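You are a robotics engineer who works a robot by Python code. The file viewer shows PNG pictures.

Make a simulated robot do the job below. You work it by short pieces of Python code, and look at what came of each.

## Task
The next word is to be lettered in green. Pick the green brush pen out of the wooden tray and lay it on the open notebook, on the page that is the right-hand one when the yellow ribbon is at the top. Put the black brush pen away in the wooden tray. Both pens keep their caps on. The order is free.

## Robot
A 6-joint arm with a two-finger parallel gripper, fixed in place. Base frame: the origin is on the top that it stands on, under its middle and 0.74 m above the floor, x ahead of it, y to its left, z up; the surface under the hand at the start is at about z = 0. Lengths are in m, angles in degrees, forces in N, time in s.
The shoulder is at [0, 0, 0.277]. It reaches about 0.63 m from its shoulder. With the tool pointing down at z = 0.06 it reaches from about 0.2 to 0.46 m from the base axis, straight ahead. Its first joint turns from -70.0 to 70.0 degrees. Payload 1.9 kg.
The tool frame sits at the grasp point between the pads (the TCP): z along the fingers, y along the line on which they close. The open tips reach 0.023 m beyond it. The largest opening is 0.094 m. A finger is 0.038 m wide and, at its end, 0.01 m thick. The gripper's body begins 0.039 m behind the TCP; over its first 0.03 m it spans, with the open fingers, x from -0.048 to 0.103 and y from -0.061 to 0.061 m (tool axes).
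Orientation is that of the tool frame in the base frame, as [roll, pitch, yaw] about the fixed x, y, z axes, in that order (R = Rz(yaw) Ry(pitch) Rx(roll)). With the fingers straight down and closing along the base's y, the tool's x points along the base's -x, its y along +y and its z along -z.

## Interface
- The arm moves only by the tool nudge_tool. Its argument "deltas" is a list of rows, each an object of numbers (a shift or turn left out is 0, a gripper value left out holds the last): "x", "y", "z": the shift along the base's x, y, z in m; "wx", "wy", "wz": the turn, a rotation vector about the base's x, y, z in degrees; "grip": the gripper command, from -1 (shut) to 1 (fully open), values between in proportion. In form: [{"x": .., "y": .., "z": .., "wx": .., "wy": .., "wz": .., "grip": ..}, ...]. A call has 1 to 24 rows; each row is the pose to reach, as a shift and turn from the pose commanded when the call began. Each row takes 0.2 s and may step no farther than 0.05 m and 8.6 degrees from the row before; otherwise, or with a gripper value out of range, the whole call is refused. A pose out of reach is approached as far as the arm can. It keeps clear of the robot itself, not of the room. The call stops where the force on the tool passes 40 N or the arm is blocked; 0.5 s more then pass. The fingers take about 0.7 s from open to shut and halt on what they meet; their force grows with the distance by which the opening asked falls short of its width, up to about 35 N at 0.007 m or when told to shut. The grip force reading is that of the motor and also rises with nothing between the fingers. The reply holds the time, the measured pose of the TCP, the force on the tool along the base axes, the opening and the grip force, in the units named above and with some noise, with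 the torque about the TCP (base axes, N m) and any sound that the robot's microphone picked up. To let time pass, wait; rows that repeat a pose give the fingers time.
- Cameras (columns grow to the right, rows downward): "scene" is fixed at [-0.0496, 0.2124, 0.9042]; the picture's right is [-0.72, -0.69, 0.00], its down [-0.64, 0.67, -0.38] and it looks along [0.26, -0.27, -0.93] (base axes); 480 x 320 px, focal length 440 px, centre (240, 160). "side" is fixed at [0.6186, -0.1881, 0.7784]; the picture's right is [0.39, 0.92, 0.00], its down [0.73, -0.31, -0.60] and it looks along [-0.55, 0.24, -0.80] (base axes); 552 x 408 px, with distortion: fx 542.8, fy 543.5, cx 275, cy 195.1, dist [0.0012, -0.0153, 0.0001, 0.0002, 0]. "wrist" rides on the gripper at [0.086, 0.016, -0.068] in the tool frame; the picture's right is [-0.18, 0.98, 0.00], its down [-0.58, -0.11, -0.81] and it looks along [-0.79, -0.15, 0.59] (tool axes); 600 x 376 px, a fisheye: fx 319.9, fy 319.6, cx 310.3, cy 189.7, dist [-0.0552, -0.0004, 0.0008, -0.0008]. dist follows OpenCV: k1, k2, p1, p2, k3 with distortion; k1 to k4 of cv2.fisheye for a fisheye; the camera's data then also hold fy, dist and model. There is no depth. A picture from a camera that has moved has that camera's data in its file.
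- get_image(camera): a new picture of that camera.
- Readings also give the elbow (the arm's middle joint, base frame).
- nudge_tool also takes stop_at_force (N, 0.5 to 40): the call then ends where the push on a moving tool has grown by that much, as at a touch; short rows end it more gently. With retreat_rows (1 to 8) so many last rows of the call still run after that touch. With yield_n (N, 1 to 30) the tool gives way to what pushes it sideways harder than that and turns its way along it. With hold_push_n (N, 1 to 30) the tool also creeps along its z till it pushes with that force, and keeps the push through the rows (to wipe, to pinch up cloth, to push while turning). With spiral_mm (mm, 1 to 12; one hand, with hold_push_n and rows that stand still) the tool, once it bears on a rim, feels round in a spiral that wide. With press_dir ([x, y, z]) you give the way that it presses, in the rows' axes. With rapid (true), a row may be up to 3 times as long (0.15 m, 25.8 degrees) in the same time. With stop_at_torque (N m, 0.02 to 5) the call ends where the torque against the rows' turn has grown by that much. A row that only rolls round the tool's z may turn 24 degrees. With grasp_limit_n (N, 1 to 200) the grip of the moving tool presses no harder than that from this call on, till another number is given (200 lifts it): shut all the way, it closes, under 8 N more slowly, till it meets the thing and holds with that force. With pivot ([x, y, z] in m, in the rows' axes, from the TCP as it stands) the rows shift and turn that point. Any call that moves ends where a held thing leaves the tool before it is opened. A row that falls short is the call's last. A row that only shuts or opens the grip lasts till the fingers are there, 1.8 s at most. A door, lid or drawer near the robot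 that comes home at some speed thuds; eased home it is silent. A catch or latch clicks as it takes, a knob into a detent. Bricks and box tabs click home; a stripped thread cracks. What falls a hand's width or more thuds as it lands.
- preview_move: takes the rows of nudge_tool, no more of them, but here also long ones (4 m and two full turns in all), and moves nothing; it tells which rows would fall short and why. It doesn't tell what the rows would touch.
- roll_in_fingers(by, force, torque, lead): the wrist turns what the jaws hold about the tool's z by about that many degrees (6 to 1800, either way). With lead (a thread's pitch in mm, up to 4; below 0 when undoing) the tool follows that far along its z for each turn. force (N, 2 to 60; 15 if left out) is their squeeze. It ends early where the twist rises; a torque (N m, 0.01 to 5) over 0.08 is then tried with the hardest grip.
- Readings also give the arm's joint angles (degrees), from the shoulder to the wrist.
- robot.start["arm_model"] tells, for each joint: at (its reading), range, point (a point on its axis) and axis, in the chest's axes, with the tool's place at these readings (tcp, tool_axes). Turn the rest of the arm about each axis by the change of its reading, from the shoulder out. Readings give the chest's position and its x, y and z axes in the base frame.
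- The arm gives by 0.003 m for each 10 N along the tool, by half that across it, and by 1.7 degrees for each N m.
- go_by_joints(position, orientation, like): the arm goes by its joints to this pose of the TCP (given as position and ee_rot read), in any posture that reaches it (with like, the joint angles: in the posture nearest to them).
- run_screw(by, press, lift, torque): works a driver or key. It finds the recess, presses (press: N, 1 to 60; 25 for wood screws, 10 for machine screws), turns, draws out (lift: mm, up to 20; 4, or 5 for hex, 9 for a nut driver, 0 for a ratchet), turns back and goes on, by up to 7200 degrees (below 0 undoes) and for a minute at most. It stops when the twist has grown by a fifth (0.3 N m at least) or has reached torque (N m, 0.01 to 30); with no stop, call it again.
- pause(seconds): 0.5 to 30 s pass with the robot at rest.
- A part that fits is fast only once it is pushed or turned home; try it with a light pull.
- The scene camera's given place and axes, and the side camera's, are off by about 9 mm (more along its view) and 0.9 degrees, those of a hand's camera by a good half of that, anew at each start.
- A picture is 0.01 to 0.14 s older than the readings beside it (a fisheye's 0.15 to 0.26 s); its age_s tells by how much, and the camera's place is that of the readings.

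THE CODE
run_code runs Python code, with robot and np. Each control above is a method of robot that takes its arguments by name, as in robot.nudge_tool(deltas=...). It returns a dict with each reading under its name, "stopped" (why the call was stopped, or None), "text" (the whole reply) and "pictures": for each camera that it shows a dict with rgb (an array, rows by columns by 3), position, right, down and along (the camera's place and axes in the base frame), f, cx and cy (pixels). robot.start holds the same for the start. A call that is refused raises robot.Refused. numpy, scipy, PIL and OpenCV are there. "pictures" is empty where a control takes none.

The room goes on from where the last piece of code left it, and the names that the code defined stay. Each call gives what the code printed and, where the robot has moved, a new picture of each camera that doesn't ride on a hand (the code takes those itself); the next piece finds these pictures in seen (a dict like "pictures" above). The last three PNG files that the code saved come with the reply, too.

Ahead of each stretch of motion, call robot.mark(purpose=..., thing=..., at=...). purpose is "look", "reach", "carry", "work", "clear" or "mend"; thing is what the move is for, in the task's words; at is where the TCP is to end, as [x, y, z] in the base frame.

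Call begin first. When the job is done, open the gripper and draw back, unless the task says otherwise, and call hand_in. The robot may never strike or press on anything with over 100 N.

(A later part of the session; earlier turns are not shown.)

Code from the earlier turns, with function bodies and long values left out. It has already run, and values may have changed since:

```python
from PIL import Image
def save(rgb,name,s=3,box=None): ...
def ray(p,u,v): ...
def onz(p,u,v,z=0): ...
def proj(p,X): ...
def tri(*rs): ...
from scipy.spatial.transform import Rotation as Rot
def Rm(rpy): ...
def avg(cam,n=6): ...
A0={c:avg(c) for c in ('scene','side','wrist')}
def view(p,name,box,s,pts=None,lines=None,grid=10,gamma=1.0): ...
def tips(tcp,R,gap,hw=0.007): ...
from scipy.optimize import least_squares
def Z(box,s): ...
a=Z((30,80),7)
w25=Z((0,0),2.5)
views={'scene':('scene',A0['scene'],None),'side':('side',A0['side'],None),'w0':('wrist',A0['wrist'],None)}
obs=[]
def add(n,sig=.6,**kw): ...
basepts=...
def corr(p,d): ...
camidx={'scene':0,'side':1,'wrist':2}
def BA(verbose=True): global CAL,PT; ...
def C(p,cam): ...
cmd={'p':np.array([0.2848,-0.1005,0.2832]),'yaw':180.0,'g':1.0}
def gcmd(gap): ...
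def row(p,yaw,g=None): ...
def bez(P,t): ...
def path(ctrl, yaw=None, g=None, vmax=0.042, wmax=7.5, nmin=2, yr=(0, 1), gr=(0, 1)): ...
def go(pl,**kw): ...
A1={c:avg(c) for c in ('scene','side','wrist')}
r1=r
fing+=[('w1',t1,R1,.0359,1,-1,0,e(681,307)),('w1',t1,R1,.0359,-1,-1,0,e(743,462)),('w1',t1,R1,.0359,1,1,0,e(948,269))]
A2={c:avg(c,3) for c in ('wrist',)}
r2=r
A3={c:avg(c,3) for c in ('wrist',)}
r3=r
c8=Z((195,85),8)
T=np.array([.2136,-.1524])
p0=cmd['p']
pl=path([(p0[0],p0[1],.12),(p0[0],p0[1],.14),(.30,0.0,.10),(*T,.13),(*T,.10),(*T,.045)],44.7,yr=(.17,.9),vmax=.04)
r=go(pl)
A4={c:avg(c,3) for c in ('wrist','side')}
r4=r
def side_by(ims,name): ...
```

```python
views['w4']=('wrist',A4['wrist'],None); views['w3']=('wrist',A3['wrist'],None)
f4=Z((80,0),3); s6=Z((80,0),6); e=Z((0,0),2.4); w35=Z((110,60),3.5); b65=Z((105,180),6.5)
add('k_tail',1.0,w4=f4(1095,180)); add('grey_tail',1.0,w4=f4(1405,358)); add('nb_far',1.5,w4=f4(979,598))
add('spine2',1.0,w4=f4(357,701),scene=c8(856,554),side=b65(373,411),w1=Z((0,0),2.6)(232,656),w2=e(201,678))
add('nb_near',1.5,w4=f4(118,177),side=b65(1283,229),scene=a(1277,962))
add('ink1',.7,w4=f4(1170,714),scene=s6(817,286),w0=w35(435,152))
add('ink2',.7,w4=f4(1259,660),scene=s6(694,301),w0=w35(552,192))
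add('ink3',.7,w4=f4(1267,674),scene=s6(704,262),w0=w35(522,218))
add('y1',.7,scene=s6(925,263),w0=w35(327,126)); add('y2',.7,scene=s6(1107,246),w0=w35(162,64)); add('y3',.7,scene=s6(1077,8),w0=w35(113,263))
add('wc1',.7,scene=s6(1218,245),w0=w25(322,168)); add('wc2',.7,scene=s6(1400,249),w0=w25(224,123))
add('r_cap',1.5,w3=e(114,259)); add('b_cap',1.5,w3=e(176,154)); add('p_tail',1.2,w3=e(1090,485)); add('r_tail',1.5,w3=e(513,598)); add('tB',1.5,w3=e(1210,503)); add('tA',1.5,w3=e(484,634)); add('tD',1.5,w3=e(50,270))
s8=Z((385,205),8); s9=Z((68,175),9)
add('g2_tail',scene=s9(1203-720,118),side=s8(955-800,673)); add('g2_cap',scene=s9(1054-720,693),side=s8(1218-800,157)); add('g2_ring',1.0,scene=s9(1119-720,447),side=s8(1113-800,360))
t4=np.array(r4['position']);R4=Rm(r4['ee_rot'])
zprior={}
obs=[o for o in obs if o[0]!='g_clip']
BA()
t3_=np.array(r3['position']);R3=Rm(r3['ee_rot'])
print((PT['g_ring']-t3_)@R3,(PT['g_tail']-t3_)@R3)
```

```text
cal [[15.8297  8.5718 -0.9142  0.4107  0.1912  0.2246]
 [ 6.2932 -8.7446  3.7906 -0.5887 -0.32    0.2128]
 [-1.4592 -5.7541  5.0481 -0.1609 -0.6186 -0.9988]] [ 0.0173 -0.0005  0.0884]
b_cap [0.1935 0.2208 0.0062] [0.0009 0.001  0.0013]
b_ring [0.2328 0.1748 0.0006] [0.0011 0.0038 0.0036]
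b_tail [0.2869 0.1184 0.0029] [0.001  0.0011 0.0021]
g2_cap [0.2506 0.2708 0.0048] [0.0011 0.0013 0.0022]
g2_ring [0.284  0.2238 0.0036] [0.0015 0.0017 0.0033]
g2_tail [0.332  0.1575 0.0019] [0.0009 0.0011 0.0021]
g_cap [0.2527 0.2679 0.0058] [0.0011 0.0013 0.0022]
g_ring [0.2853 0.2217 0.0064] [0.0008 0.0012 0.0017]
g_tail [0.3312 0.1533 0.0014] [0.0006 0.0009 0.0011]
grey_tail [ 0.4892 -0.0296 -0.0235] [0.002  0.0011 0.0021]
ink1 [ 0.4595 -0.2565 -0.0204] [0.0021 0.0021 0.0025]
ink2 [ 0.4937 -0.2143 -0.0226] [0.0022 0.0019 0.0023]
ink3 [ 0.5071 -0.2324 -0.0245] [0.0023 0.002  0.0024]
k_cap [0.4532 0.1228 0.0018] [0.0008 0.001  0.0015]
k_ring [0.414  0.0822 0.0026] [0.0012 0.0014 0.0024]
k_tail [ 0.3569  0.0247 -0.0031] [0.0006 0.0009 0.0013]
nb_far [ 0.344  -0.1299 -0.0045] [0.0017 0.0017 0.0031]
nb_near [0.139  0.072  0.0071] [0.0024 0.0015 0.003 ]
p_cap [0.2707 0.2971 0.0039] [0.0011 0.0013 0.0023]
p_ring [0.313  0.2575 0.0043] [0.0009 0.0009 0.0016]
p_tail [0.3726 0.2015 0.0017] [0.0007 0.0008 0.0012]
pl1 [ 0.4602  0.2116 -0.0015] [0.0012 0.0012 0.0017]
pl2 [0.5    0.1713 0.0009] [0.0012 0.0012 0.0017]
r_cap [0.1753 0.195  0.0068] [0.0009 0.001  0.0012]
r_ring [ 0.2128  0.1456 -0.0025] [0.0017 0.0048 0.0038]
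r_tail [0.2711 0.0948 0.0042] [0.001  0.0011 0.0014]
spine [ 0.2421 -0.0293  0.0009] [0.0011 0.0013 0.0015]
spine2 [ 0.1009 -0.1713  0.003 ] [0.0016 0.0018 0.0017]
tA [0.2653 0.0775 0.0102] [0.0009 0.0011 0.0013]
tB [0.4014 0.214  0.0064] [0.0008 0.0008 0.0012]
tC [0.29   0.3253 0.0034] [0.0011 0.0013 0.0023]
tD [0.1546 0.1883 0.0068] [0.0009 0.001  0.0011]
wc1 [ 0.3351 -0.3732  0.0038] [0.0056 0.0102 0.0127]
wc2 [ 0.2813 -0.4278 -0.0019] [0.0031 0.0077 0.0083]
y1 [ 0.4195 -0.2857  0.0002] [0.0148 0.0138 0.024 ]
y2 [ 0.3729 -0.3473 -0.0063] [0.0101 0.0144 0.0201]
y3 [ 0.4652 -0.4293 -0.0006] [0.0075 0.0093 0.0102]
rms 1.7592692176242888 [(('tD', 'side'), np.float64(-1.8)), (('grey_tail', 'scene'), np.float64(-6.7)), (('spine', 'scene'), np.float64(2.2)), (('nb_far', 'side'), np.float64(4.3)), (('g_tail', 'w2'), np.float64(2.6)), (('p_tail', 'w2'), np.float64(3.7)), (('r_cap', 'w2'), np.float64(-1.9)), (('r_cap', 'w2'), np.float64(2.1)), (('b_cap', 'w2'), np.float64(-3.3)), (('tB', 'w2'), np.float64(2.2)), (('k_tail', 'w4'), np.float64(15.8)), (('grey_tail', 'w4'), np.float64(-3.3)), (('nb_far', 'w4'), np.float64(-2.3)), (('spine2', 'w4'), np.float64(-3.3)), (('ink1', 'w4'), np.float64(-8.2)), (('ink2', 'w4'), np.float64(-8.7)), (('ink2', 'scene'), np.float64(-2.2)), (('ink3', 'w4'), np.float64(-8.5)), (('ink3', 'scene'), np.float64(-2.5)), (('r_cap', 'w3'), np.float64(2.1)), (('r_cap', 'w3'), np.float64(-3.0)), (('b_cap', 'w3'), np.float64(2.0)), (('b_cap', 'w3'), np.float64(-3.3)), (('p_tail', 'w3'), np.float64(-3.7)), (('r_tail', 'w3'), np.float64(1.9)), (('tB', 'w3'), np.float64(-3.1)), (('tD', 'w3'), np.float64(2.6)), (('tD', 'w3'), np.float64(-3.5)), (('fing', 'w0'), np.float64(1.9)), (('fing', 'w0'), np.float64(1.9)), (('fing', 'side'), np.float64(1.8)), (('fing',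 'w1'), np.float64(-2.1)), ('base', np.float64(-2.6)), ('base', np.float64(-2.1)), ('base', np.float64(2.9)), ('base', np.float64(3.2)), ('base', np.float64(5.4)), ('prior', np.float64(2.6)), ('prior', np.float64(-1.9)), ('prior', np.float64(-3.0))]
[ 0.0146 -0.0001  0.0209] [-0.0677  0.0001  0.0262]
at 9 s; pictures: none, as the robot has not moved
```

```python
for k,rr in (('w0',robot.start),('w1',r1),('w2',r2),('w3',r3),('w4',r4)):
    p=views[k][1]; R=Rm(rr['ee_rot']); t=np.array(rr['position'])
    print(k,(p['position']-t)@R,p['right']@R,p['along']@R,p['age_s'])
for i in range(3):
    q=robot.get_image(camera='wrist'); p=q['pictures']['wrist']; print(p['position'],p['right'],p['along'],q['text'][:200])
obs_all=list(obs)
obs=[o for o in obs_all if o[1]!='w4']
BA()
W=C(A4['wrist'],'wrist')
for n,v,uv,s in obs_all:
    if v=='w4': print(n,uv,proj(W,PT[n])[0]-uv)
```

```text
w0 [ 0.0866  0.0162 -0.0691] [-0.1844  0.9829 -0.0008] [-0.7926 -0.1482  0.5915] 0.202
w1 [ 0.0845  0.0156 -0.0686] [-0.1844  0.9828  0.0008] [-0.7928 -0.1493  0.5911] 0.216
w2 [ 0.0866  0.0165 -0.0682] [-0.1855  0.9826  0.0018] [-0.7925 -0.1507  0.5909] 0.226
w3 [ 0.0858  0.0145 -0.0694] [-0.1835  0.9831 -0.0021] [-0.793  -0.1468  0.5913] 0.224
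w4 [ 0.0861  0.0147 -0.0703] [-0.1838  0.983  -0.0012] [-0.7924 -0.1474  0.5918] 0.219
[0.2827 0.1431 0.1854] [ 0.9944 -0.1061 -0.0032] [-0.0871 -0.7986 -0.5954] taken
[0.2827 0.1431 0.1854] [ 0.9944 -0.1061 -0.0032] [-0.0871 -0.7986 -0.5954] taken
[0.2827 0.1431 0.1854] [ 0.9944 -0.1061 -0.0032] [-0.0871 -0.7986 -0.5954] taken
cal [[ 8.1389  5.0613 -8.1456 -0.0868  0.6579  0.7629]
 [-0.0344 -0.0774  4.2643  0.3043  0.2823  0.085 ]
 [-2.1652 -4.1912 -1.3517  0.2147 -0.5563 -0.4113]] [0.018  0.001  0.0913]
b_cap [0.1915 0.226  0.011 ] [0.0009 0.0011 0.0013]
b_ring [0.2308 0.1811 0.0057] [0.0011 0.0037 0.0036]
b_tail [0.2842 0.1225 0.0065] [0.001  0.0012 0.0021]
g2_cap [0.2489 0.275  0.0112] [0.0011 0.0013 0.0022]
g2_ring [0.282  0.2279 0.009 ] [0.0015 0.0018 0.0032]
g2_tail [0.3296 0.1612 0.0061] [0.001  0.0012 0.0021]
g_cap [0.2509 0.2721 0.0121] [0.0011 0.0013 0.0022]
g_ring [0.2832 0.2262 0.011 ] [0.0008 0.0012 0.0017]
g_tail [0.3287 0.1576 0.0054] [0.0006 0.0009 0.0011]
grey_tail [ 0.4658 -0.0303  0.0019] [0.0028 0.0011 0.0039]
ink1 [ 0.4388 -0.2458 -0.0009] [0.0097 0.007  0.0148]
ink2 [ 0.4719 -0.206  -0.0031] [0.007  0.0037 0.0096]
ink3 [ 0.4815 -0.2218 -0.0011] [0.0074 0.0041 0.0098]
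k_cap [0.4504 0.1259 0.0054] [0.0008 0.001  0.0015]
k_ring [0.411  0.0856 0.0053] [0.0012 0.0014 0.0023]
k_tail [0.3532 0.0277 0.0002] [0.0007 0.0009 0.0013]
nb_far [ 0.3358 -0.1265  0.0054] [0.0014 0.0015 0.003 ]
nb_near [0.1394 0.0739 0.0091] [0.0025 0.0023 0.0048]
p_cap [0.2691 0.3011 0.0106] [0.0011 0.0013 0.0023]
p_ring [0.3108 0.2619 0.0098] [0.0009 0.0009 0.0016]
p_tail [0.3703 0.2055 0.0063] [0.0007 0.0008 0.0012]
pl1 [0.4579 0.2147 0.0033] [0.0012 0.0012 0.0017]
pl2 [0.4976 0.1741 0.0053] [0.0012 0.0013 0.0017]
r_cap [0.1732 0.2004 0.0109] [0.0009 0.001  0.0012]
r_ring [0.2108 0.152  0.002 ] [0.0017 0.0048 0.0038]
r_tail [0.2683 0.0991 0.0074] [0.001  0.0011 0.0013]
spine [ 0.2388 -0.0247  0.0026] [0.001  0.0012 0.0015]
spine2 [ 0.0953 -0.1654  0.0028] [0.0016 0.0018 0.0018]
tA [0.2625 0.0818 0.0132] [0.0009 0.0011 0.0013]
tB [0.3991 0.2176 0.0112] [0.0008 0.0009 0.0012]
tC [0.2886 0.3289 0.0105] [0.0011 0.0013 0.0023]
tD [0.1525 0.1938 0.0106] [0.0009 0.0011 0.0011]
wc1 [ 0.3281 -0.3718  0.0035] [0.0059 0.0108 0.0137]
wc2 [ 0.2739 -0.4271 -0.0033] [0.0032 0.0081 0.0088]
y1 [ 0.408  -0.2792  0.0094] [0.0136 0.0127 0.0226]
y2 [ 0.3655 -0.345  -0.0053] [0.0107 0.0154 0.0217]
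y3 [ 0.4568 -0.4271  0.    ] [0.0074 0.0092 0.0103]
rms 0.8760736195573914 [(('nb_far', 'side'), np.float64(-1.9)), (('g_tail', 'w2'), np.float64(2.2)), (('p_tail', 'w2'), np.float64(3.3)), (('r_cap', 'w2'), np.float64(-2.1)), (('r_cap', 'w2'), np.float64(1.9)), (('b_cap', 'w2'), np.float64(-3.7)), (('b_cap', 'w2'), np.float64(1.9)), (('tB', 'w2'), np.float64(2.0)), (('r_cap', 'w3'), np.float64(2.0)), (('r_cap', 'w3'), np.float64(-3.2)), (('b_cap', 'w3'), np.float64(-3.1)), (('p_tail', 'w3'), np.float64(-4.1)), (('r_tail', 'w3'), np.float64(1.9)), (('tB', 'w3'), np.float64(-3.4)), (('tD', 'w3'), np.float64(2.4)), (('tD', 'w3'), np.float64(-3.7)), ('base', np.float64(1.9)), ('base', np.float64(2.5))]
k_tail [444.5  59.5] [-8.222  16.4954]
grey_tail [547.8333 118.8333] [-14.0159  17.4271]
nb_far [405.8333 198.8333] [-10.5596   8.2741]
spine2 [198.5    233.1667] [-6.7489 -1.8302]
nb_near [118.8333  58.5   ] [3.854 4.384]
ink1 [469.5 237.5] [-14.8767   7.9814]
ink2 [499.1667 219.5   ] [-15.4814   8.4801]
ink3 [501.8333 224.1667] [-15.7939  10.1979]
at 9 s; pictures: none, as the robot has not moved
```

```python
obs=list(obs_all)
vsig={'w0':(.0007,.1),'w1':(.0015,.3),'w2':(.002,.3),'w3':(.0007,.1),'w4':(.02,4)}
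flat=['ink1','ink2','ink3','y1','y2','y3','wc1','wc2']
desk_prior=None
def BA(verbose=True,show=None):
    global CAL,PT,VV,DESK
    names=sorted({o[0] for o in obs}); X0=[]
    for n in names:
        if n in PT: X0.append(PT[n]); continue
        rs=[ray(C(views[v][1],views[v][0]),*uv) for m,v,uv,s in obs if m==n]
        X0.append(tri(*rs)[0])
    wv=list(vsig); nv=6*len(wv); o0=22+nv
    x0=np.r_[CAL.ravel(),.018,0,.09,0,np.zeros(nv),np.ravel(X0)]
    byv={v:[o for o in obs if o[1]==v] for v in views}
    def cams(x):
        V0={k:corr(p,x[6*camidx[cn]:6*camidx[cn]+6]) for k,(cn,p,_) in views.items()}
        V=dict(V0)
        for i,k in enumerate(wv): V[k]=corr(V0[k],x[22+6*i:28+6*i])
        return V0,V
    def res(x,det=False):
        V0,V=cams(x); P=dict(zip(names,x[o0:].reshape(-1,3))); r=[];lab=[]
        for v,oo in byv.items():
            if not oo: continue
            r+=list(((proj(V[v],[P[o[0]] for o in oo])-np.array([o[2] for o in oo]))/np.array([[o[3]] for o in oo])).ravel()); lab+=[(o[0],v) for o in oo for _ in (0,1)]
        for v,t,R,g,sx,sy,o,uv in fing:
            X=np.array([sx*x[18],sy*(g/2+x[19]+o*.01),.023])
            if v[0]=='w':
                p=dict(views[v][1]); p.update(position=np.array([.086,.0158,-.0685]),right=np.array([-.1844,.9829,0]),down=np.array([-.5812,-.1097,-.8063]),along=np.array([-.7926,-.1485,.5913]))
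                r+=list((proj(corr(p,x[12:18]),X)[0]-uv)/1.5)
            else: r+=list((proj(V[v],t+R@X)[0]-uv))
            lab+=[('fing',v)]*2
        for uv in basepts:
            X=onz(V['scene'],*uv,0.01); r.append((np.hypot(*X[:2])-x[20])/.004); lab.append('base')
        for n in flat: r.append((P[n][2]-x[21])/.0005); lab.append('flat')
        for n in ('k_tail','grey_tail'): r.append((P[n][2]-x[21]-.0043)/.0007); lab.append('z'+n)
        if desk_prior: r.append((x[21]-desk_prior[0])/desk_prior[1]); lab.append('desk')
        for i,k in enumerate((1,1,.55)):
            r+=list(x[6*i:6*i+3]/(k*np.array([.006,.006,.009])))+list(x[6*i+3:6*i+6]/(k*np.radians(.6))); lab+=['prior']*6
        for i,k in enumerate(wv):
            r+=list(x[22+6*i:25+6*i]/vsig[k][0])+list(x[25+6*i:28+6*i]/np.radians(vsig[k][1])); lab+=['pose'+k]*6
        r+=[(x[18]-.018)/.002,(x[19]-.0007)/.0005]; lab+=['hw','gap']
        return (np.array(r),lab) if det else np.array(r)
    s=least_squares(res,x0,loss='soft_l1',f_scale=2,x_scale=1e-3,max_nfev=30)
    CAL=s.x[:18].reshape(3,6); PT=dict(zip(names,s.x[o0:].reshape(-1,3))); VV=cams(s.x)[1]; DESK=s.x[21]
    sd_=np.sqrt(np.diag(np.linalg.inv(s.jac.T@s.jac)))
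    print('cal',np.c_[CAL[:,:3]*1000,np.degrees(CAL[:,3:])],s.x[18:22],sd_[21])
    for i,k in enumerate(wv): print(k,(VV[k]['position']-C(views[k][1],'wrist')['position'])*1000,np.degrees(s.x[25+6*i:28+6*i]))
    for i,n in enumerate(names):
        if show is None or n.startswith(show): print(n,PT[n],sd_[o0+3*i:o0+3+3*i])
    r,lab=res(s.x,True); print('rms',np.sqrt(np.mean(r**2)),[(l,round(float(v),1)) for l,v in zip(lab,r) if abs(v)>1.8])
BA(show=('g','k','p_','t','nb','sp','b_','r_'))
print((PT['g_ring']-t3_)@R3,(PT['g_tail']-t3_)@R3)
```

```text
cal [[11.6219  2.7557 -5.7176 -0.1699  0.4196  0.7433]
 [-0.5312  0.1053  5.8798  0.329   0.3215 -0.0046]
 [-2.5292 -3.8096 -0.8055  0.1552 -0.3793 -0.2623]] [ 0.018   0.0008  0.0908 -0.0015] 0.0014790860964962265
w0 [-0.0428 -0.0418 -0.3513] [ 0.0268 -0.0346 -0.0018]
w1 [-0.2937  0.0439  1.8191] [-0.1249 -0.11   -0.1222]
w2 [-0.5946  0.3812  3.569 ] [-0.2637 -0.0223 -0.0056]
w3 [ 0.254   0.4001 -0.7126] [ 0.0382  0.0304 -0.0171]
w4 [  2.7869 -12.8224  -2.2368] [ 0.0326 -2.3583  1.69  ]
b_cap [0.1922 0.2251 0.0121] [0.001  0.0011 0.0013]
b_ring [0.2315 0.1836 0.0122] [0.0012 0.0039 0.0037]
b_tail [0.2844 0.1221 0.0084] [0.0011 0.0012 0.0022]
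g2_cap [0.249  0.2741 0.0132] [0.0013 0.0014 0.0023]
g2_ring [0.2821 0.2271 0.011 ] [0.0016 0.0018 0.0033]
g2_tail [0.3296 0.1607 0.008 ] [0.0011 0.0013 0.0022]
g_cap [0.251  0.2711 0.0141] [0.0013 0.0014 0.0023]
g_ring [0.2832 0.2252 0.0139] [0.001  0.0013 0.0019]
g_tail [0.3287 0.1567 0.0085] [0.0009 0.001  0.0012]
grey_tail [ 0.4664 -0.0295  0.0026] [0.0016 0.0012 0.0016]
k_cap [0.45   0.1255 0.008 ] [0.0011 0.0012 0.0015]
k_ring [0.4108 0.0855 0.0074] [0.0014 0.0015 0.0024]
k_tail [0.3532 0.0274 0.0029] [0.0009 0.001  0.0013]
nb_far [ 0.3355 -0.1258  0.0062] [0.0014 0.0015 0.0021]
nb_near [0.1404 0.0732 0.0103] [0.0023 0.0017 0.0036]
p_cap [0.2692 0.3001 0.0127] [0.0013 0.0015 0.0023]
p_ring [0.3109 0.2609 0.0126] [0.0012 0.0011 0.0018]
p_tail [0.3704 0.2049 0.0087] [0.001  0.001  0.0012]
r_cap [0.1735 0.1996 0.0124] [0.001  0.0011 0.0013]
r_ring [0.2122 0.1554 0.0086] [0.0018 0.005  0.004 ]
r_tail [0.2686 0.0991 0.0072] [0.001  0.0012 0.0014]
spine [ 0.2393 -0.0247  0.0052] [0.0011 0.0013 0.0016]
spine2 [ 0.0966 -0.1645  0.0064] [0.0016 0.0019 0.0021]
tA [0.2627 0.0818 0.0131] [0.001  0.0011 0.0014]
tB [0.399  0.217  0.0138] [0.0011 0.0011 0.0013]
tC [0.2885 0.3279 0.0126] [0.0014 0.0015 0.0024]
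tD [0.1528 0.193  0.0125] [0.0011 0.0011 0.0013]
rms 0.46464881150733967 [(('nb_far', 'side'), -2.0), ('base', 2.0), ('prior', 1.9)]
[0.0186 0.0001 0.0134] [-0.0635 -0.0001  0.0191]
at 9 s; pictures: none, as the robot has not moved
```

```python
cmd['R']=Rm(r4['ee_rot'])
def row(p,yaw,g=None):
    d=np.array(p)-cmd['p']; w=Rot.from_matrix(Rm([180,0,yaw])@cmd['R'].T).as_rotvec(degrees=True)
    r={'x':float(d[0]),'y':float(d[1]),'z':float(d[2]),'wx':float(w[0]),'wy':float(w[1]),'wz':float(w[2])}
    if g is not None: r['grip']=float(np.clip(g,-1,1))
    return r
def go(pl,**kw):
    rows,p,yaw,g=pl
    r=robot.nudge_tool(deltas=rows,**kw)
    if r['stopped']:
        cmd['p']=np.array(r['position']); cmd['yaw']=r['ee_rot'][2]%360; cmd['R']=Rm(r['ee_rot']); print('STOPPED',r['stopped'])
    else: cmd['p']=np.array(p); cmd['yaw']=yaw; cmd['R']=Rm([180,0,yaw])
    if g is not None: cmd['g']=g
    print(len(rows),'rows');print(r['text']); return r
G=np.array([.2977,.2055])
robot.mark(purpose='mend',thing='green brush pen',at=[*G,.027])
pl=path([(.29,.15,.12),(*G,.125),(*G,.09),(*G,.06),(*G,.0275)],125.3,gcmd(.034),yr=(0,.7),gr=(0,.45),vmax=.028)
print(np.array([[q['x'],q['y'],q['z'],q['wz']] for q in pl[0]])+np.r_[cmd['p'],cmd['yaw']])
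r=go(pl,grasp_limit_n=200)
A5={c:avg(c,3) for c in ('wrist',)}; r5=r
view(A5['wrist'],'a.png',(150,0,500,280),4,grid=20,gamma=.8)
```

```text
[[  0.2753   0.0612   0.115   95.8848]
 [  0.2776   0.0753   0.1158 100.0328]
 [  0.2814   0.0986   0.1169 105.3661]
 [  0.2855   0.1245   0.1175 110.6994]
 [  0.2895   0.1504   0.1162 116.0327]
 [  0.2933   0.1757   0.1105 121.2959]
 [  0.2963   0.196    0.0948 124.6206]
 [  0.2975   0.2042   0.0701 125.2994]
 [  0.2977   0.2054   0.0466 125.2994]
 [  0.2977   0.2055   0.0323 125.2994]
 [  0.2977   0.2055   0.0275 125.2994]]
11 rows
time_s: 11.8
position: [0.2981, 0.2089, 0.0277]
ee_rot: [179.8, 0.0, 125.4]
force: [-0.2, 0.9, 0.4]
moment: [-0.03, 0.0, 0.0]
finger_gap: 0.0341
grip_force: 0.1
joint angles: [-35.0, 65.6, 0.0, 85.6, -8.4, 33.2, 81.1]
elbow: [0.1998, 0.1383, 0.3602]
joints allow a turn about the tool's z of: [90.0, -250.0]
chest position: [0.0001, -0.0005, 0.2771]
chest axes: [[1.0, 0.0, 0.0], [0.0, 1.0, 0.0], [0.0, 0.0, 1.0]]
at 12 s; pictures: scene, side, a.png
```

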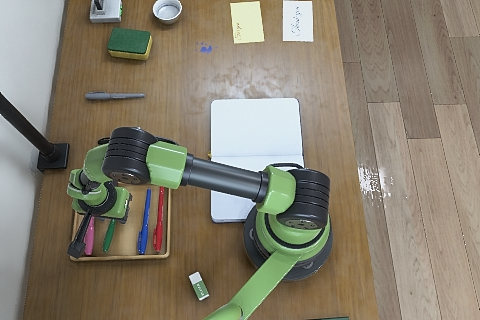

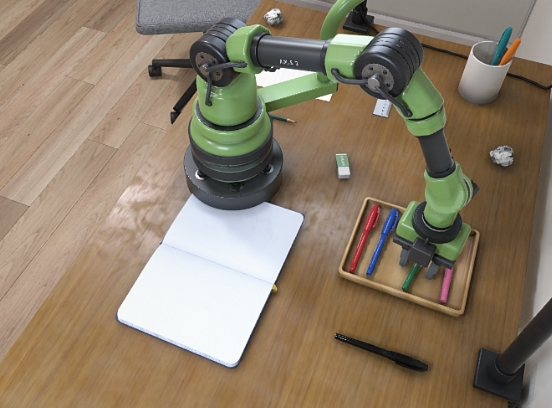

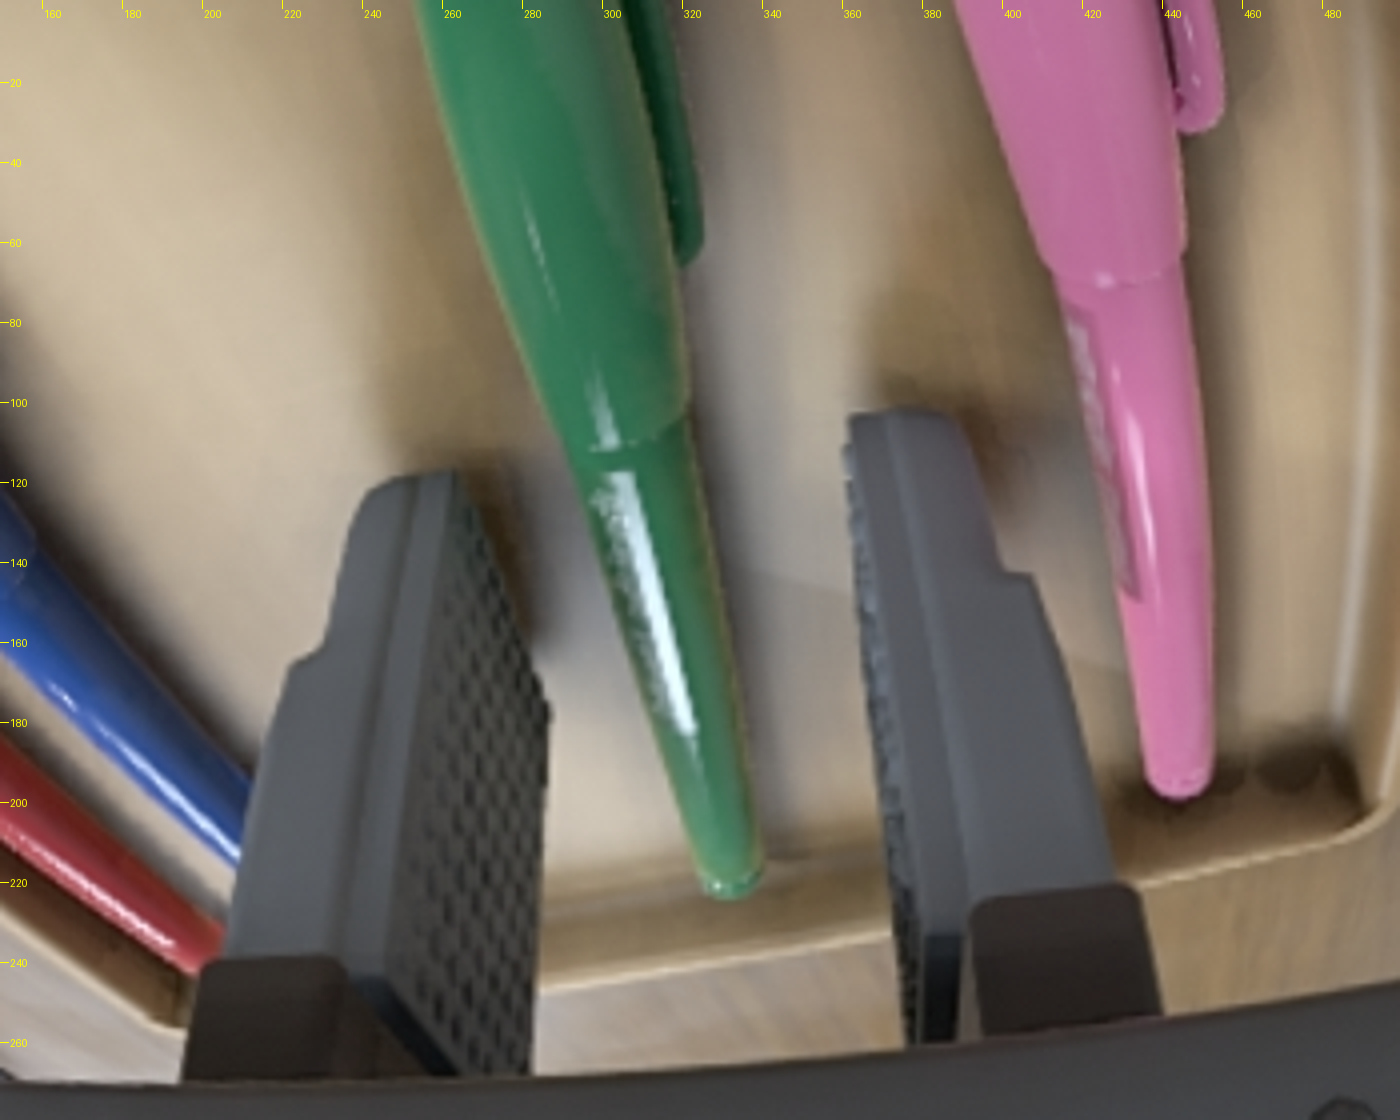

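```python
cmd['p']=np.array([.2981,.2087,.0275])
p=np.array([.298,.205,.0272])
r=go(([row(p,cmd['yaw'],gcmd(.026)),row(p,cmd['yaw'],gcmd(.02)),row(p,cmd['yaw'],-1)],p,cmd['yaw'],-1))
A6={c:avg(c,3) for c in ('wrist',)}; r6=r
view(A6['wrist'],'a.png',(150,0,500,280),4,grid=20,gamma=.8)
```

```text
3 rows
time_s: 12.9
position: [0.2978, 0.203, 0.028]
ee_rot: [179.8, 0.0, 125.4]
force: [-0.8, 0.5, 0.9]
mean force: [0.04, 0.01, -0.28]
moment: [0.0, 0.0, 0.03]
finger_gap: 0.0094
grip_force: 35.0
joint angles: [-34.3, 65.4, 0.0, 86.6, -8.1, 32.1, 80.7]
elbow: [0.2012, 0.1392, 0.363]
joints allow a turn about the tool's z of: [90.0, -250.0]
chest position: [0.0001, -0.0005, 0.2771]
chest axes: [[1.0, 0.0, 0.0], [0.0, 1.0, 0.0], [0.0, 0.0, 1.0]]
at 13 s; pictures: scene, side, a.png
```

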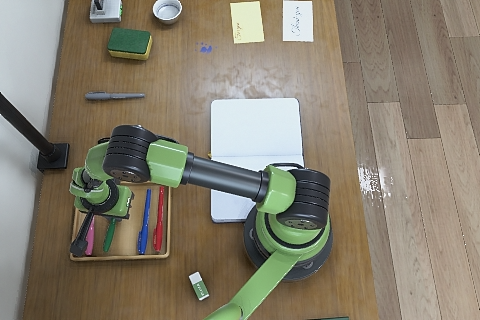

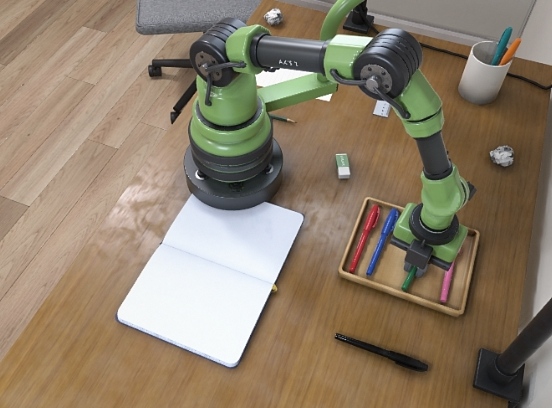

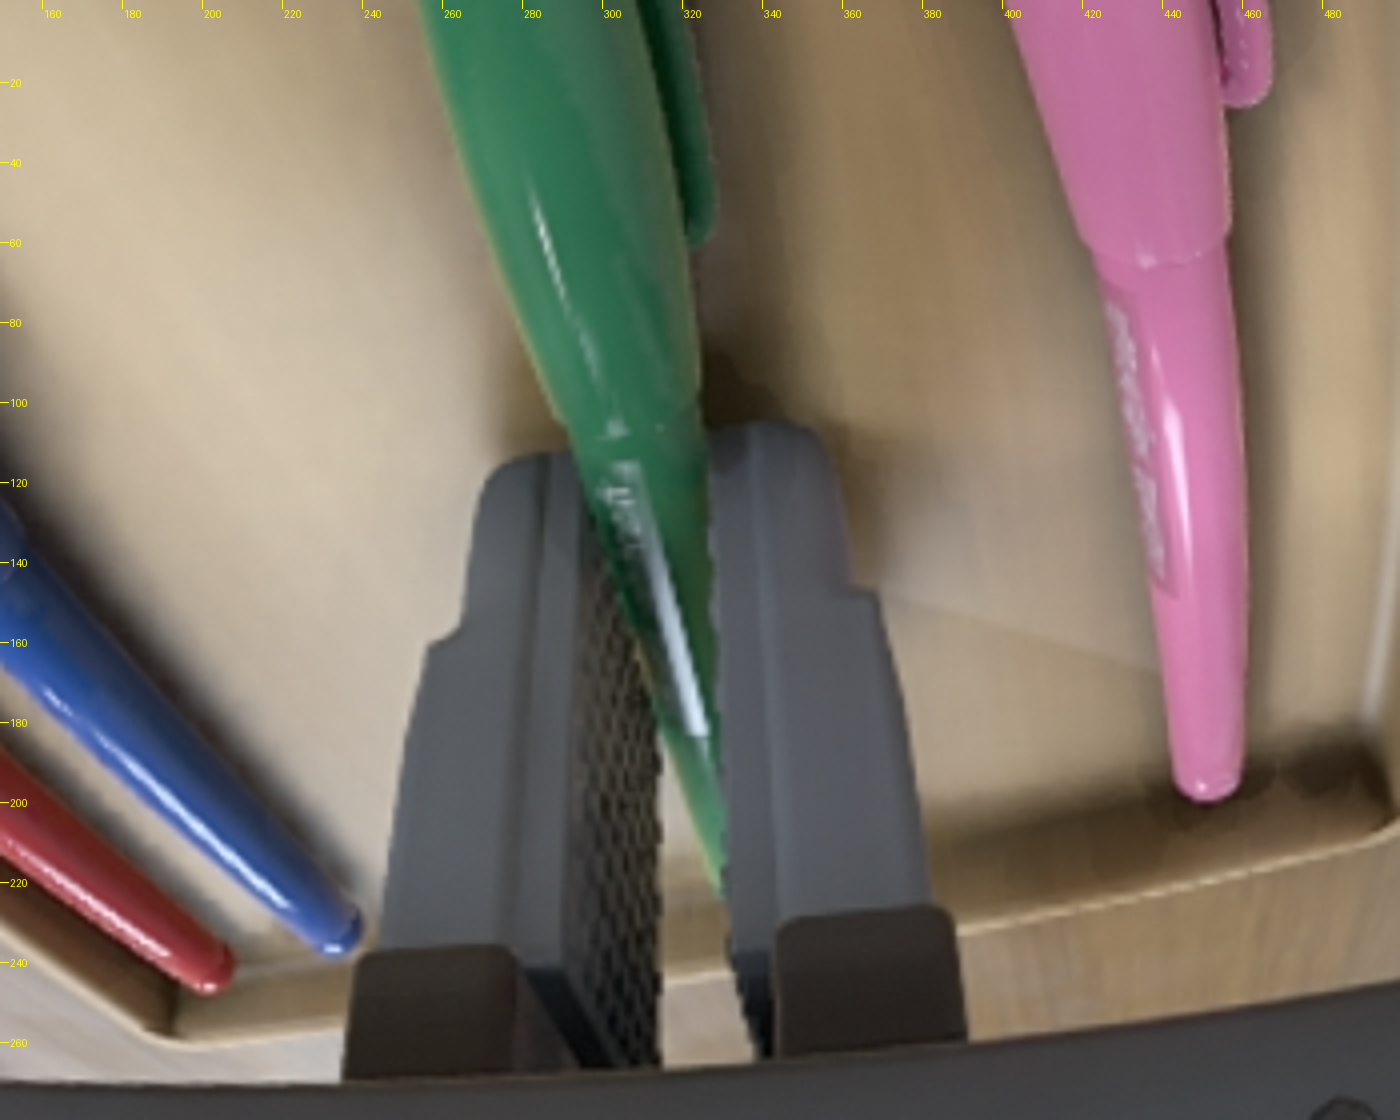

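```python
cmd['p']=np.array([.298,.2042,.0272])
T=np.array([.2085,-.1575])
robot.mark(purpose='carry',thing='green brush pen',at=[*T,.031])
p0=cmd['p']
pl=path([(p0[0],p0[1],.11),(p0[0],p0[1],.13),(.30,0.0,.085),(*T,.12),(*T,.095),(*T,.042)],44.7,yr=(.17,.9),vmax=.035)
r=go(pl)
A7={c:avg(c,3) for c in ('wrist','side')}; r7=r
view(A7['wrist'],'a.png',(0,0,600,376),2.4,grid=20,gamma=.9)
```

```text
20 rows
time_s: 17.4
position: [0.2081, -0.1571, 0.042]
ee_rot: [179.6, -0.2, 44.9]
force: [-0.7, -0.4, 0.7]
moment: [0.01, -0.02, -0.02]
finger_gap: 0.0094
grip_force: 34.7
joint angles: [37.2, 53.7, 0.0, 122.6, 2.2, 3.8, 93.7]
elbow: [0.1771, -0.1385, 0.4098]
joints allow a turn about the tool's z of: [80.0, -280.0]
chest position: [0.0001, -0.0005, 0.2771]
chest axes: [[1.0, 0.0, 0.0], [0.0, 1.0, 0.0], [0.0, 0.0, 1.0]]
at 17 s; pictures: scene, side, a.png
```

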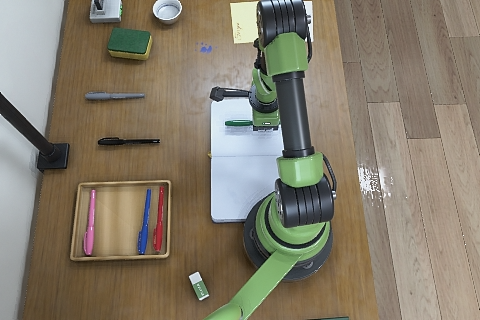

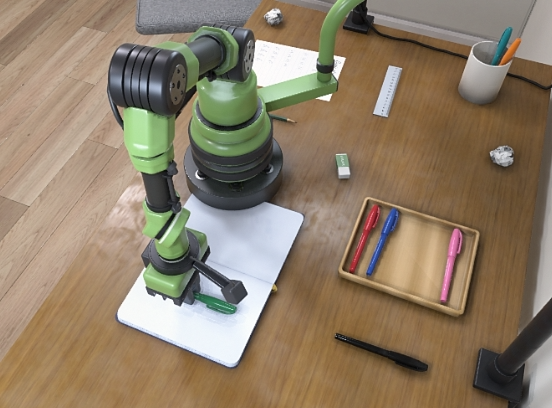

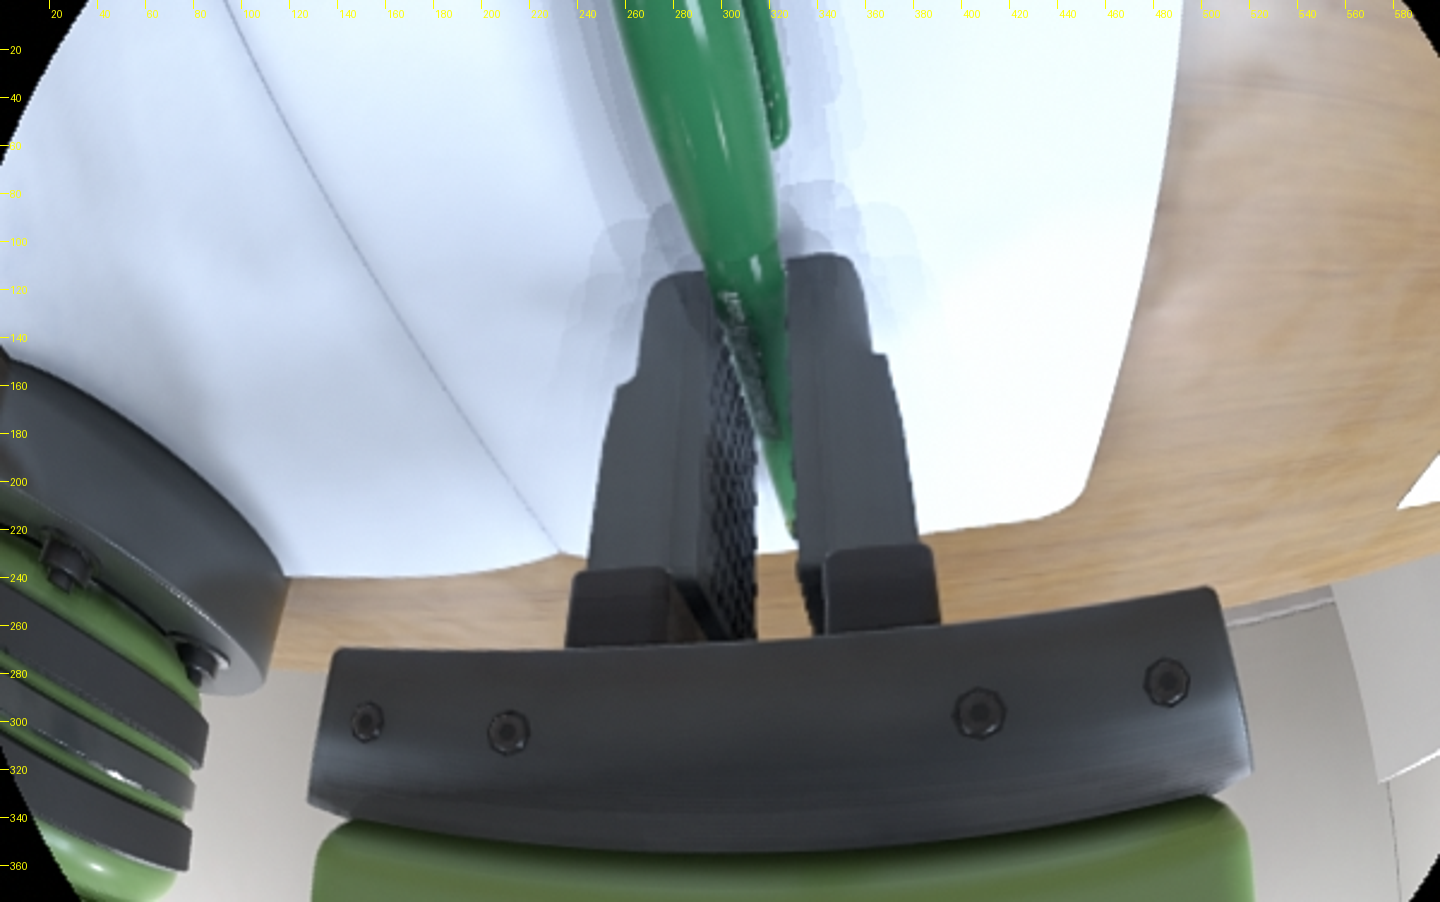

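```python
zs=[.038,.0355,.0335,.032,.0305,.029]
r=go(([row((*T,z),44.7) for z in zs],(*T,zs[-1]),44.7,None),stop_at_force=2.5)
A8={c:avg(c,3) for c in ('wrist',)}; r8=r
view(A8['wrist'],'a.png',(150,0,500,280),4,grid=20,gamma=1.3)
```

```text
STOPPED stopped in row 6: the force on the tool changed by as much as was asked; the commanded pose now lies on the row's line, as far along as the tool got
6 rows
time_s: 19.0
position: [0.2081, -0.1591, 0.0329]
ee_rot: [179.6, -0.2, 44.9]
force: [0.2, -0.9, -0.1]
moment: [-0.04, 0.03, -0.01]
finger_gap: 0.0094
grip_force: 35.1
joint angles: [37.4, 55.8, 0.0, 121.8, 4.7, 2.3, 91.7]
elbow: [0.1814, -0.1353, 0.3994]
joints allow a turn about the tool's z of: [90.0, -280.0]
chest position: [0.0001, -0.0005, 0.2771]
chest axes: [[1.0, 0.0, 0.0], [0.0, 1.0, 0.0], [0.0, 0.0, 1.0]]
stopped in row 6: the force on the tool changed by as much as was asked; the commanded pose now lies on the row's line, as far along as the tool got
at 19 s; pictures: scene, side, a.png
```

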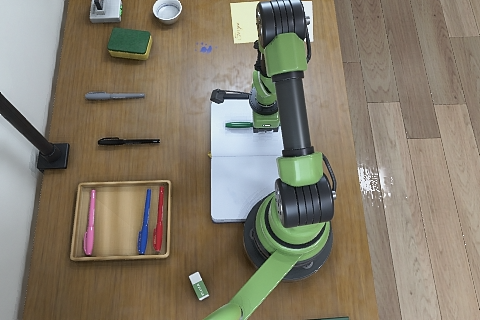

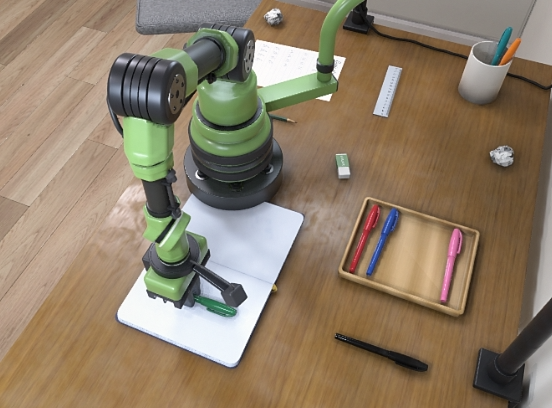

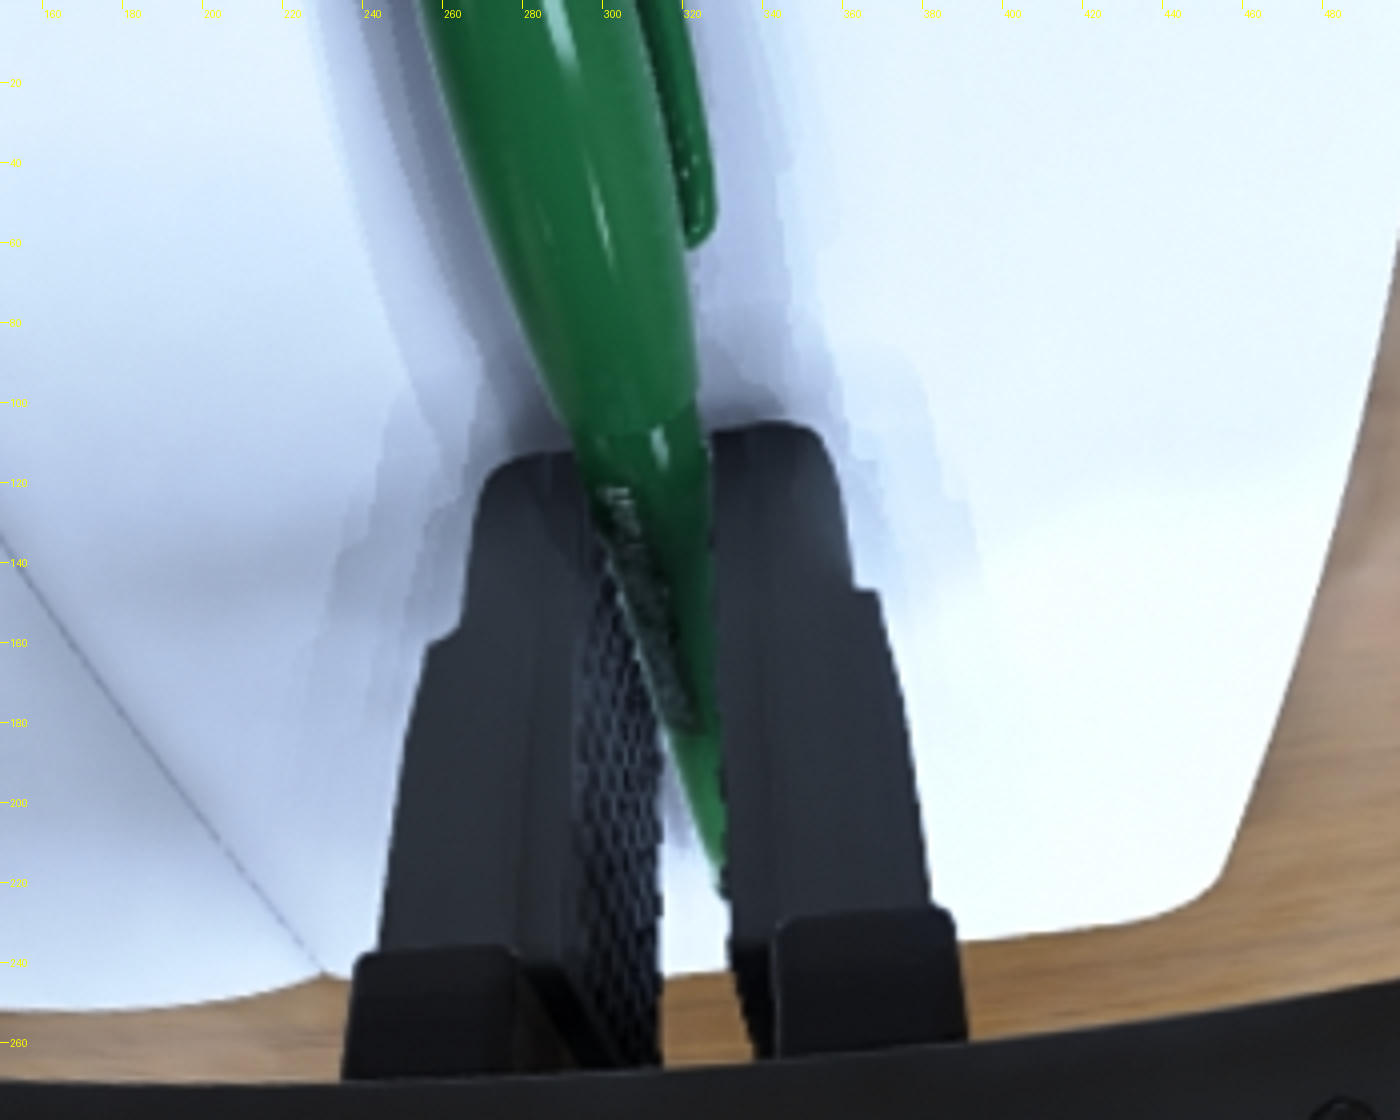

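```python
cmd['p']=np.array([*T,.0327]); cmd['yaw']=44.7; cmd['R']=Rm([180,0,44.7])
robot.mark(purpose='clear',thing='green brush pen',at=[*T,.075])
rows=[row((*T,.0327),44.7,gcmd(.018)),row((*T,.0327),44.7,gcmd(.030)),row((*T,.036),44.7,gcmd(.036)),row((*T,.048),44.7),row((*T,.065),44.7),row((*T,.075),44.7)]
r=go((rows,(*T,.075),44.7,gcmd(.036)))
A9={c:avg(c,3) for c in ('wrist','side','scene')}; r9=r
L=np.array([[.498,.215,z] for z in np.linspace(0,.4,20)])
side_by([view(A9['side'],None,(380,200,552,408),4,lines=[proj(VV['side'],L)]),view(A9['scene'],None,(0,60,172,268),4,lines=[proj(VV['scene'],L)])],'b.png')
view(A9['wrist'],'a.png',(0,0,600,376),2,grid=20,gamma=1.1)
```

```text
6 rows
time_s: 21.1
position: [0.2075, -0.1582, 0.0764]
ee_rot: [179.6, -0.2, 44.9]
force: [-0.7, -0.4, -0.2]
moment: [0.0, -0.02, 0.01]
finger_gap: 0.036
grip_force: 0.0
joint angles: [37.4, 46.1, 0.0, 124.4, -1.4, 10.4, 93.7]
elbow: [0.163, -0.1232, 0.4412]
joints allow a turn about the tool's z of: [80.0, -270.0]
chest position: [0.0001, -0.0005, 0.2771]
chest axes: [[1.0, 0.0, 0.0], [0.0, 1.0, 0.0], [0.0, 0.0, 1.0]]
at 21 s; pictures: scene, side, b.png, a.png
```

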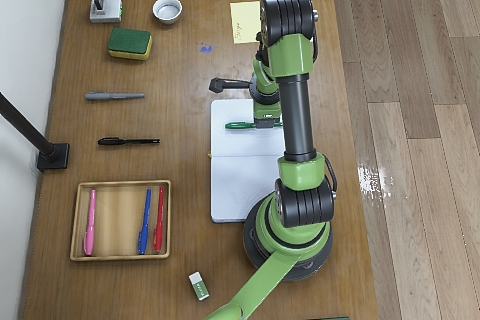

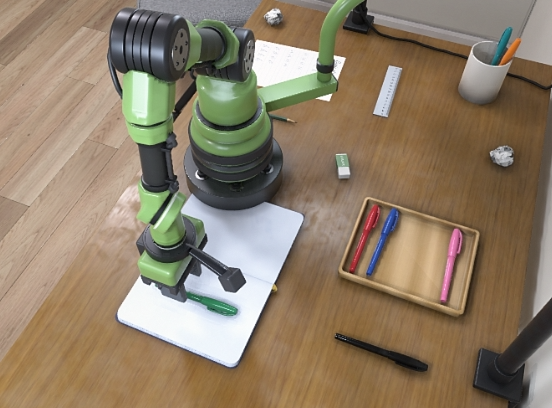

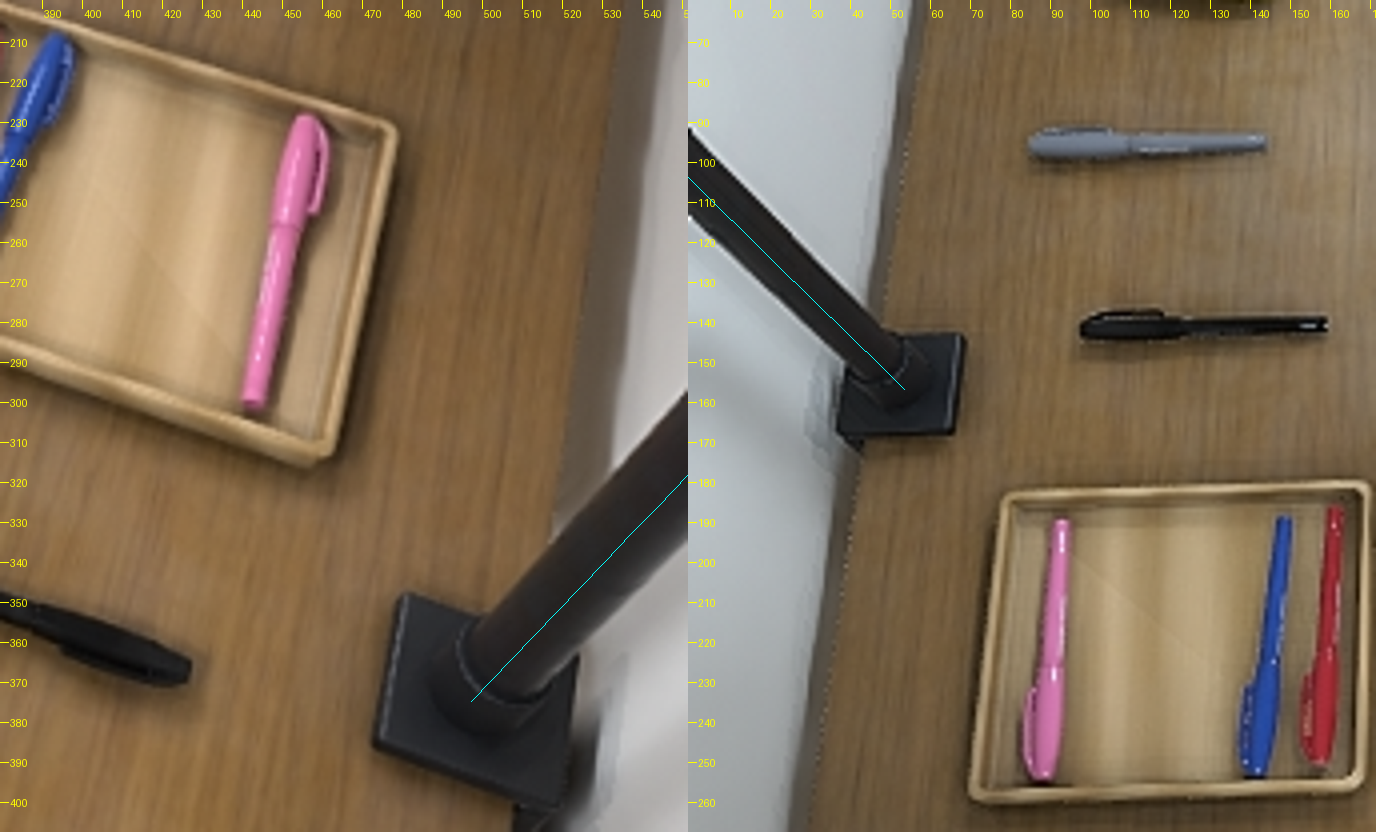

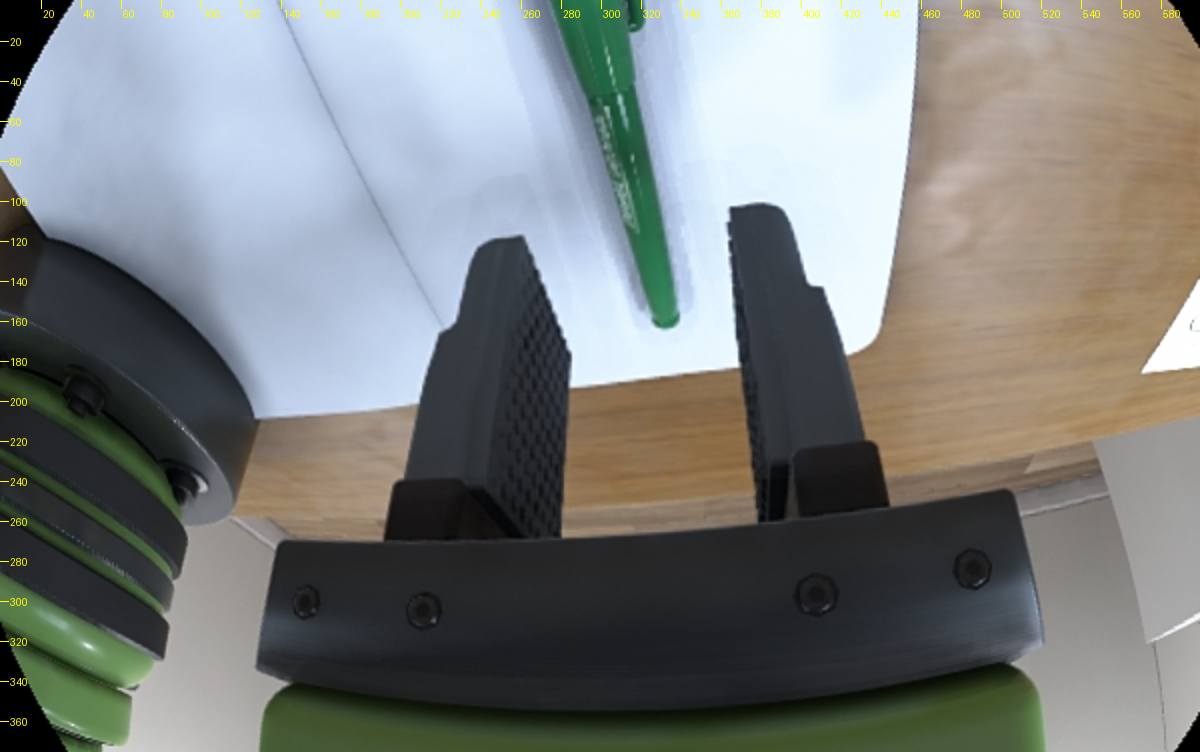

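```python
cmd['p'][2]=.0757
K=np.array([.3912,.0659])
robot.mark(purpose='reach',thing='black brush pen',at=[*K,.025])
pl=path([(.26,-.095,.095),(*K,.11),(*K,.08),(*K,.055),(*K,.0252)],45.4,vmax=.033)
print(np.array([[q['x'],q['y'],q['z'],q['wz']] for q in pl[0]])+np.r_[cmd['p'],cmd['yaw']])
r=go(pl)
A10={c:avg(c,3) for c in ('wrist',)}; r10=r
view(A10['wrist'],'a.png',(150,0,500,280),4,grid=20,gamma=.7)
```

```text
[[ 0.2113 -0.1541  0.0767 44.7095]
 [ 0.2197 -0.1438  0.0794 44.7381]
 [ 0.2339 -0.1266  0.0831 44.7857]
 [ 0.253  -0.1032  0.0871 44.85  ]
 [ 0.2729 -0.0789  0.0901 44.9167]
 [ 0.2929 -0.0545  0.0922 44.9833]
 [ 0.3129 -0.03    0.0931 45.05  ]
 [ 0.3329 -0.0055  0.0925 45.1167]
 [ 0.3528  0.0189  0.0897 45.1833]
 [ 0.3722  0.0427  0.0825 45.25  ]
 [ 0.3876  0.0614  0.0649 45.3143]
 [ 0.3911  0.0657  0.0433 45.3619]
 [ 0.3912  0.0659  0.0297 45.3905]
 [ 0.3912  0.0659  0.0252 45.4   ]]
14 rows
time_s: 24.4
position: [0.3907, 0.0647, 0.0247]
ee_rot: [179.6, 0.0, 45.5]
force: [-0.8, 0.7, 0.4]
moment: [0.0, -0.05, 0.01]
finger_gap: 0.036
grip_force: 0.0
joint angles: [-9.6, 71.2, 0.0, 70.9, -12.0, 43.9, 133.2]
elbow: [0.2473, 0.0435, 0.3356]
joints allow a turn about the tool's z of: [40.0, -300.0]
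chest position: [0.0001, -0.0005, 0.2771]
chest axes: [[1.0, 0.0, 0.0], [0.0, 1.0, 0.0], [0.0, 0.0, 1.0]]
at 24 s; pictures: scene, side, a.png
```

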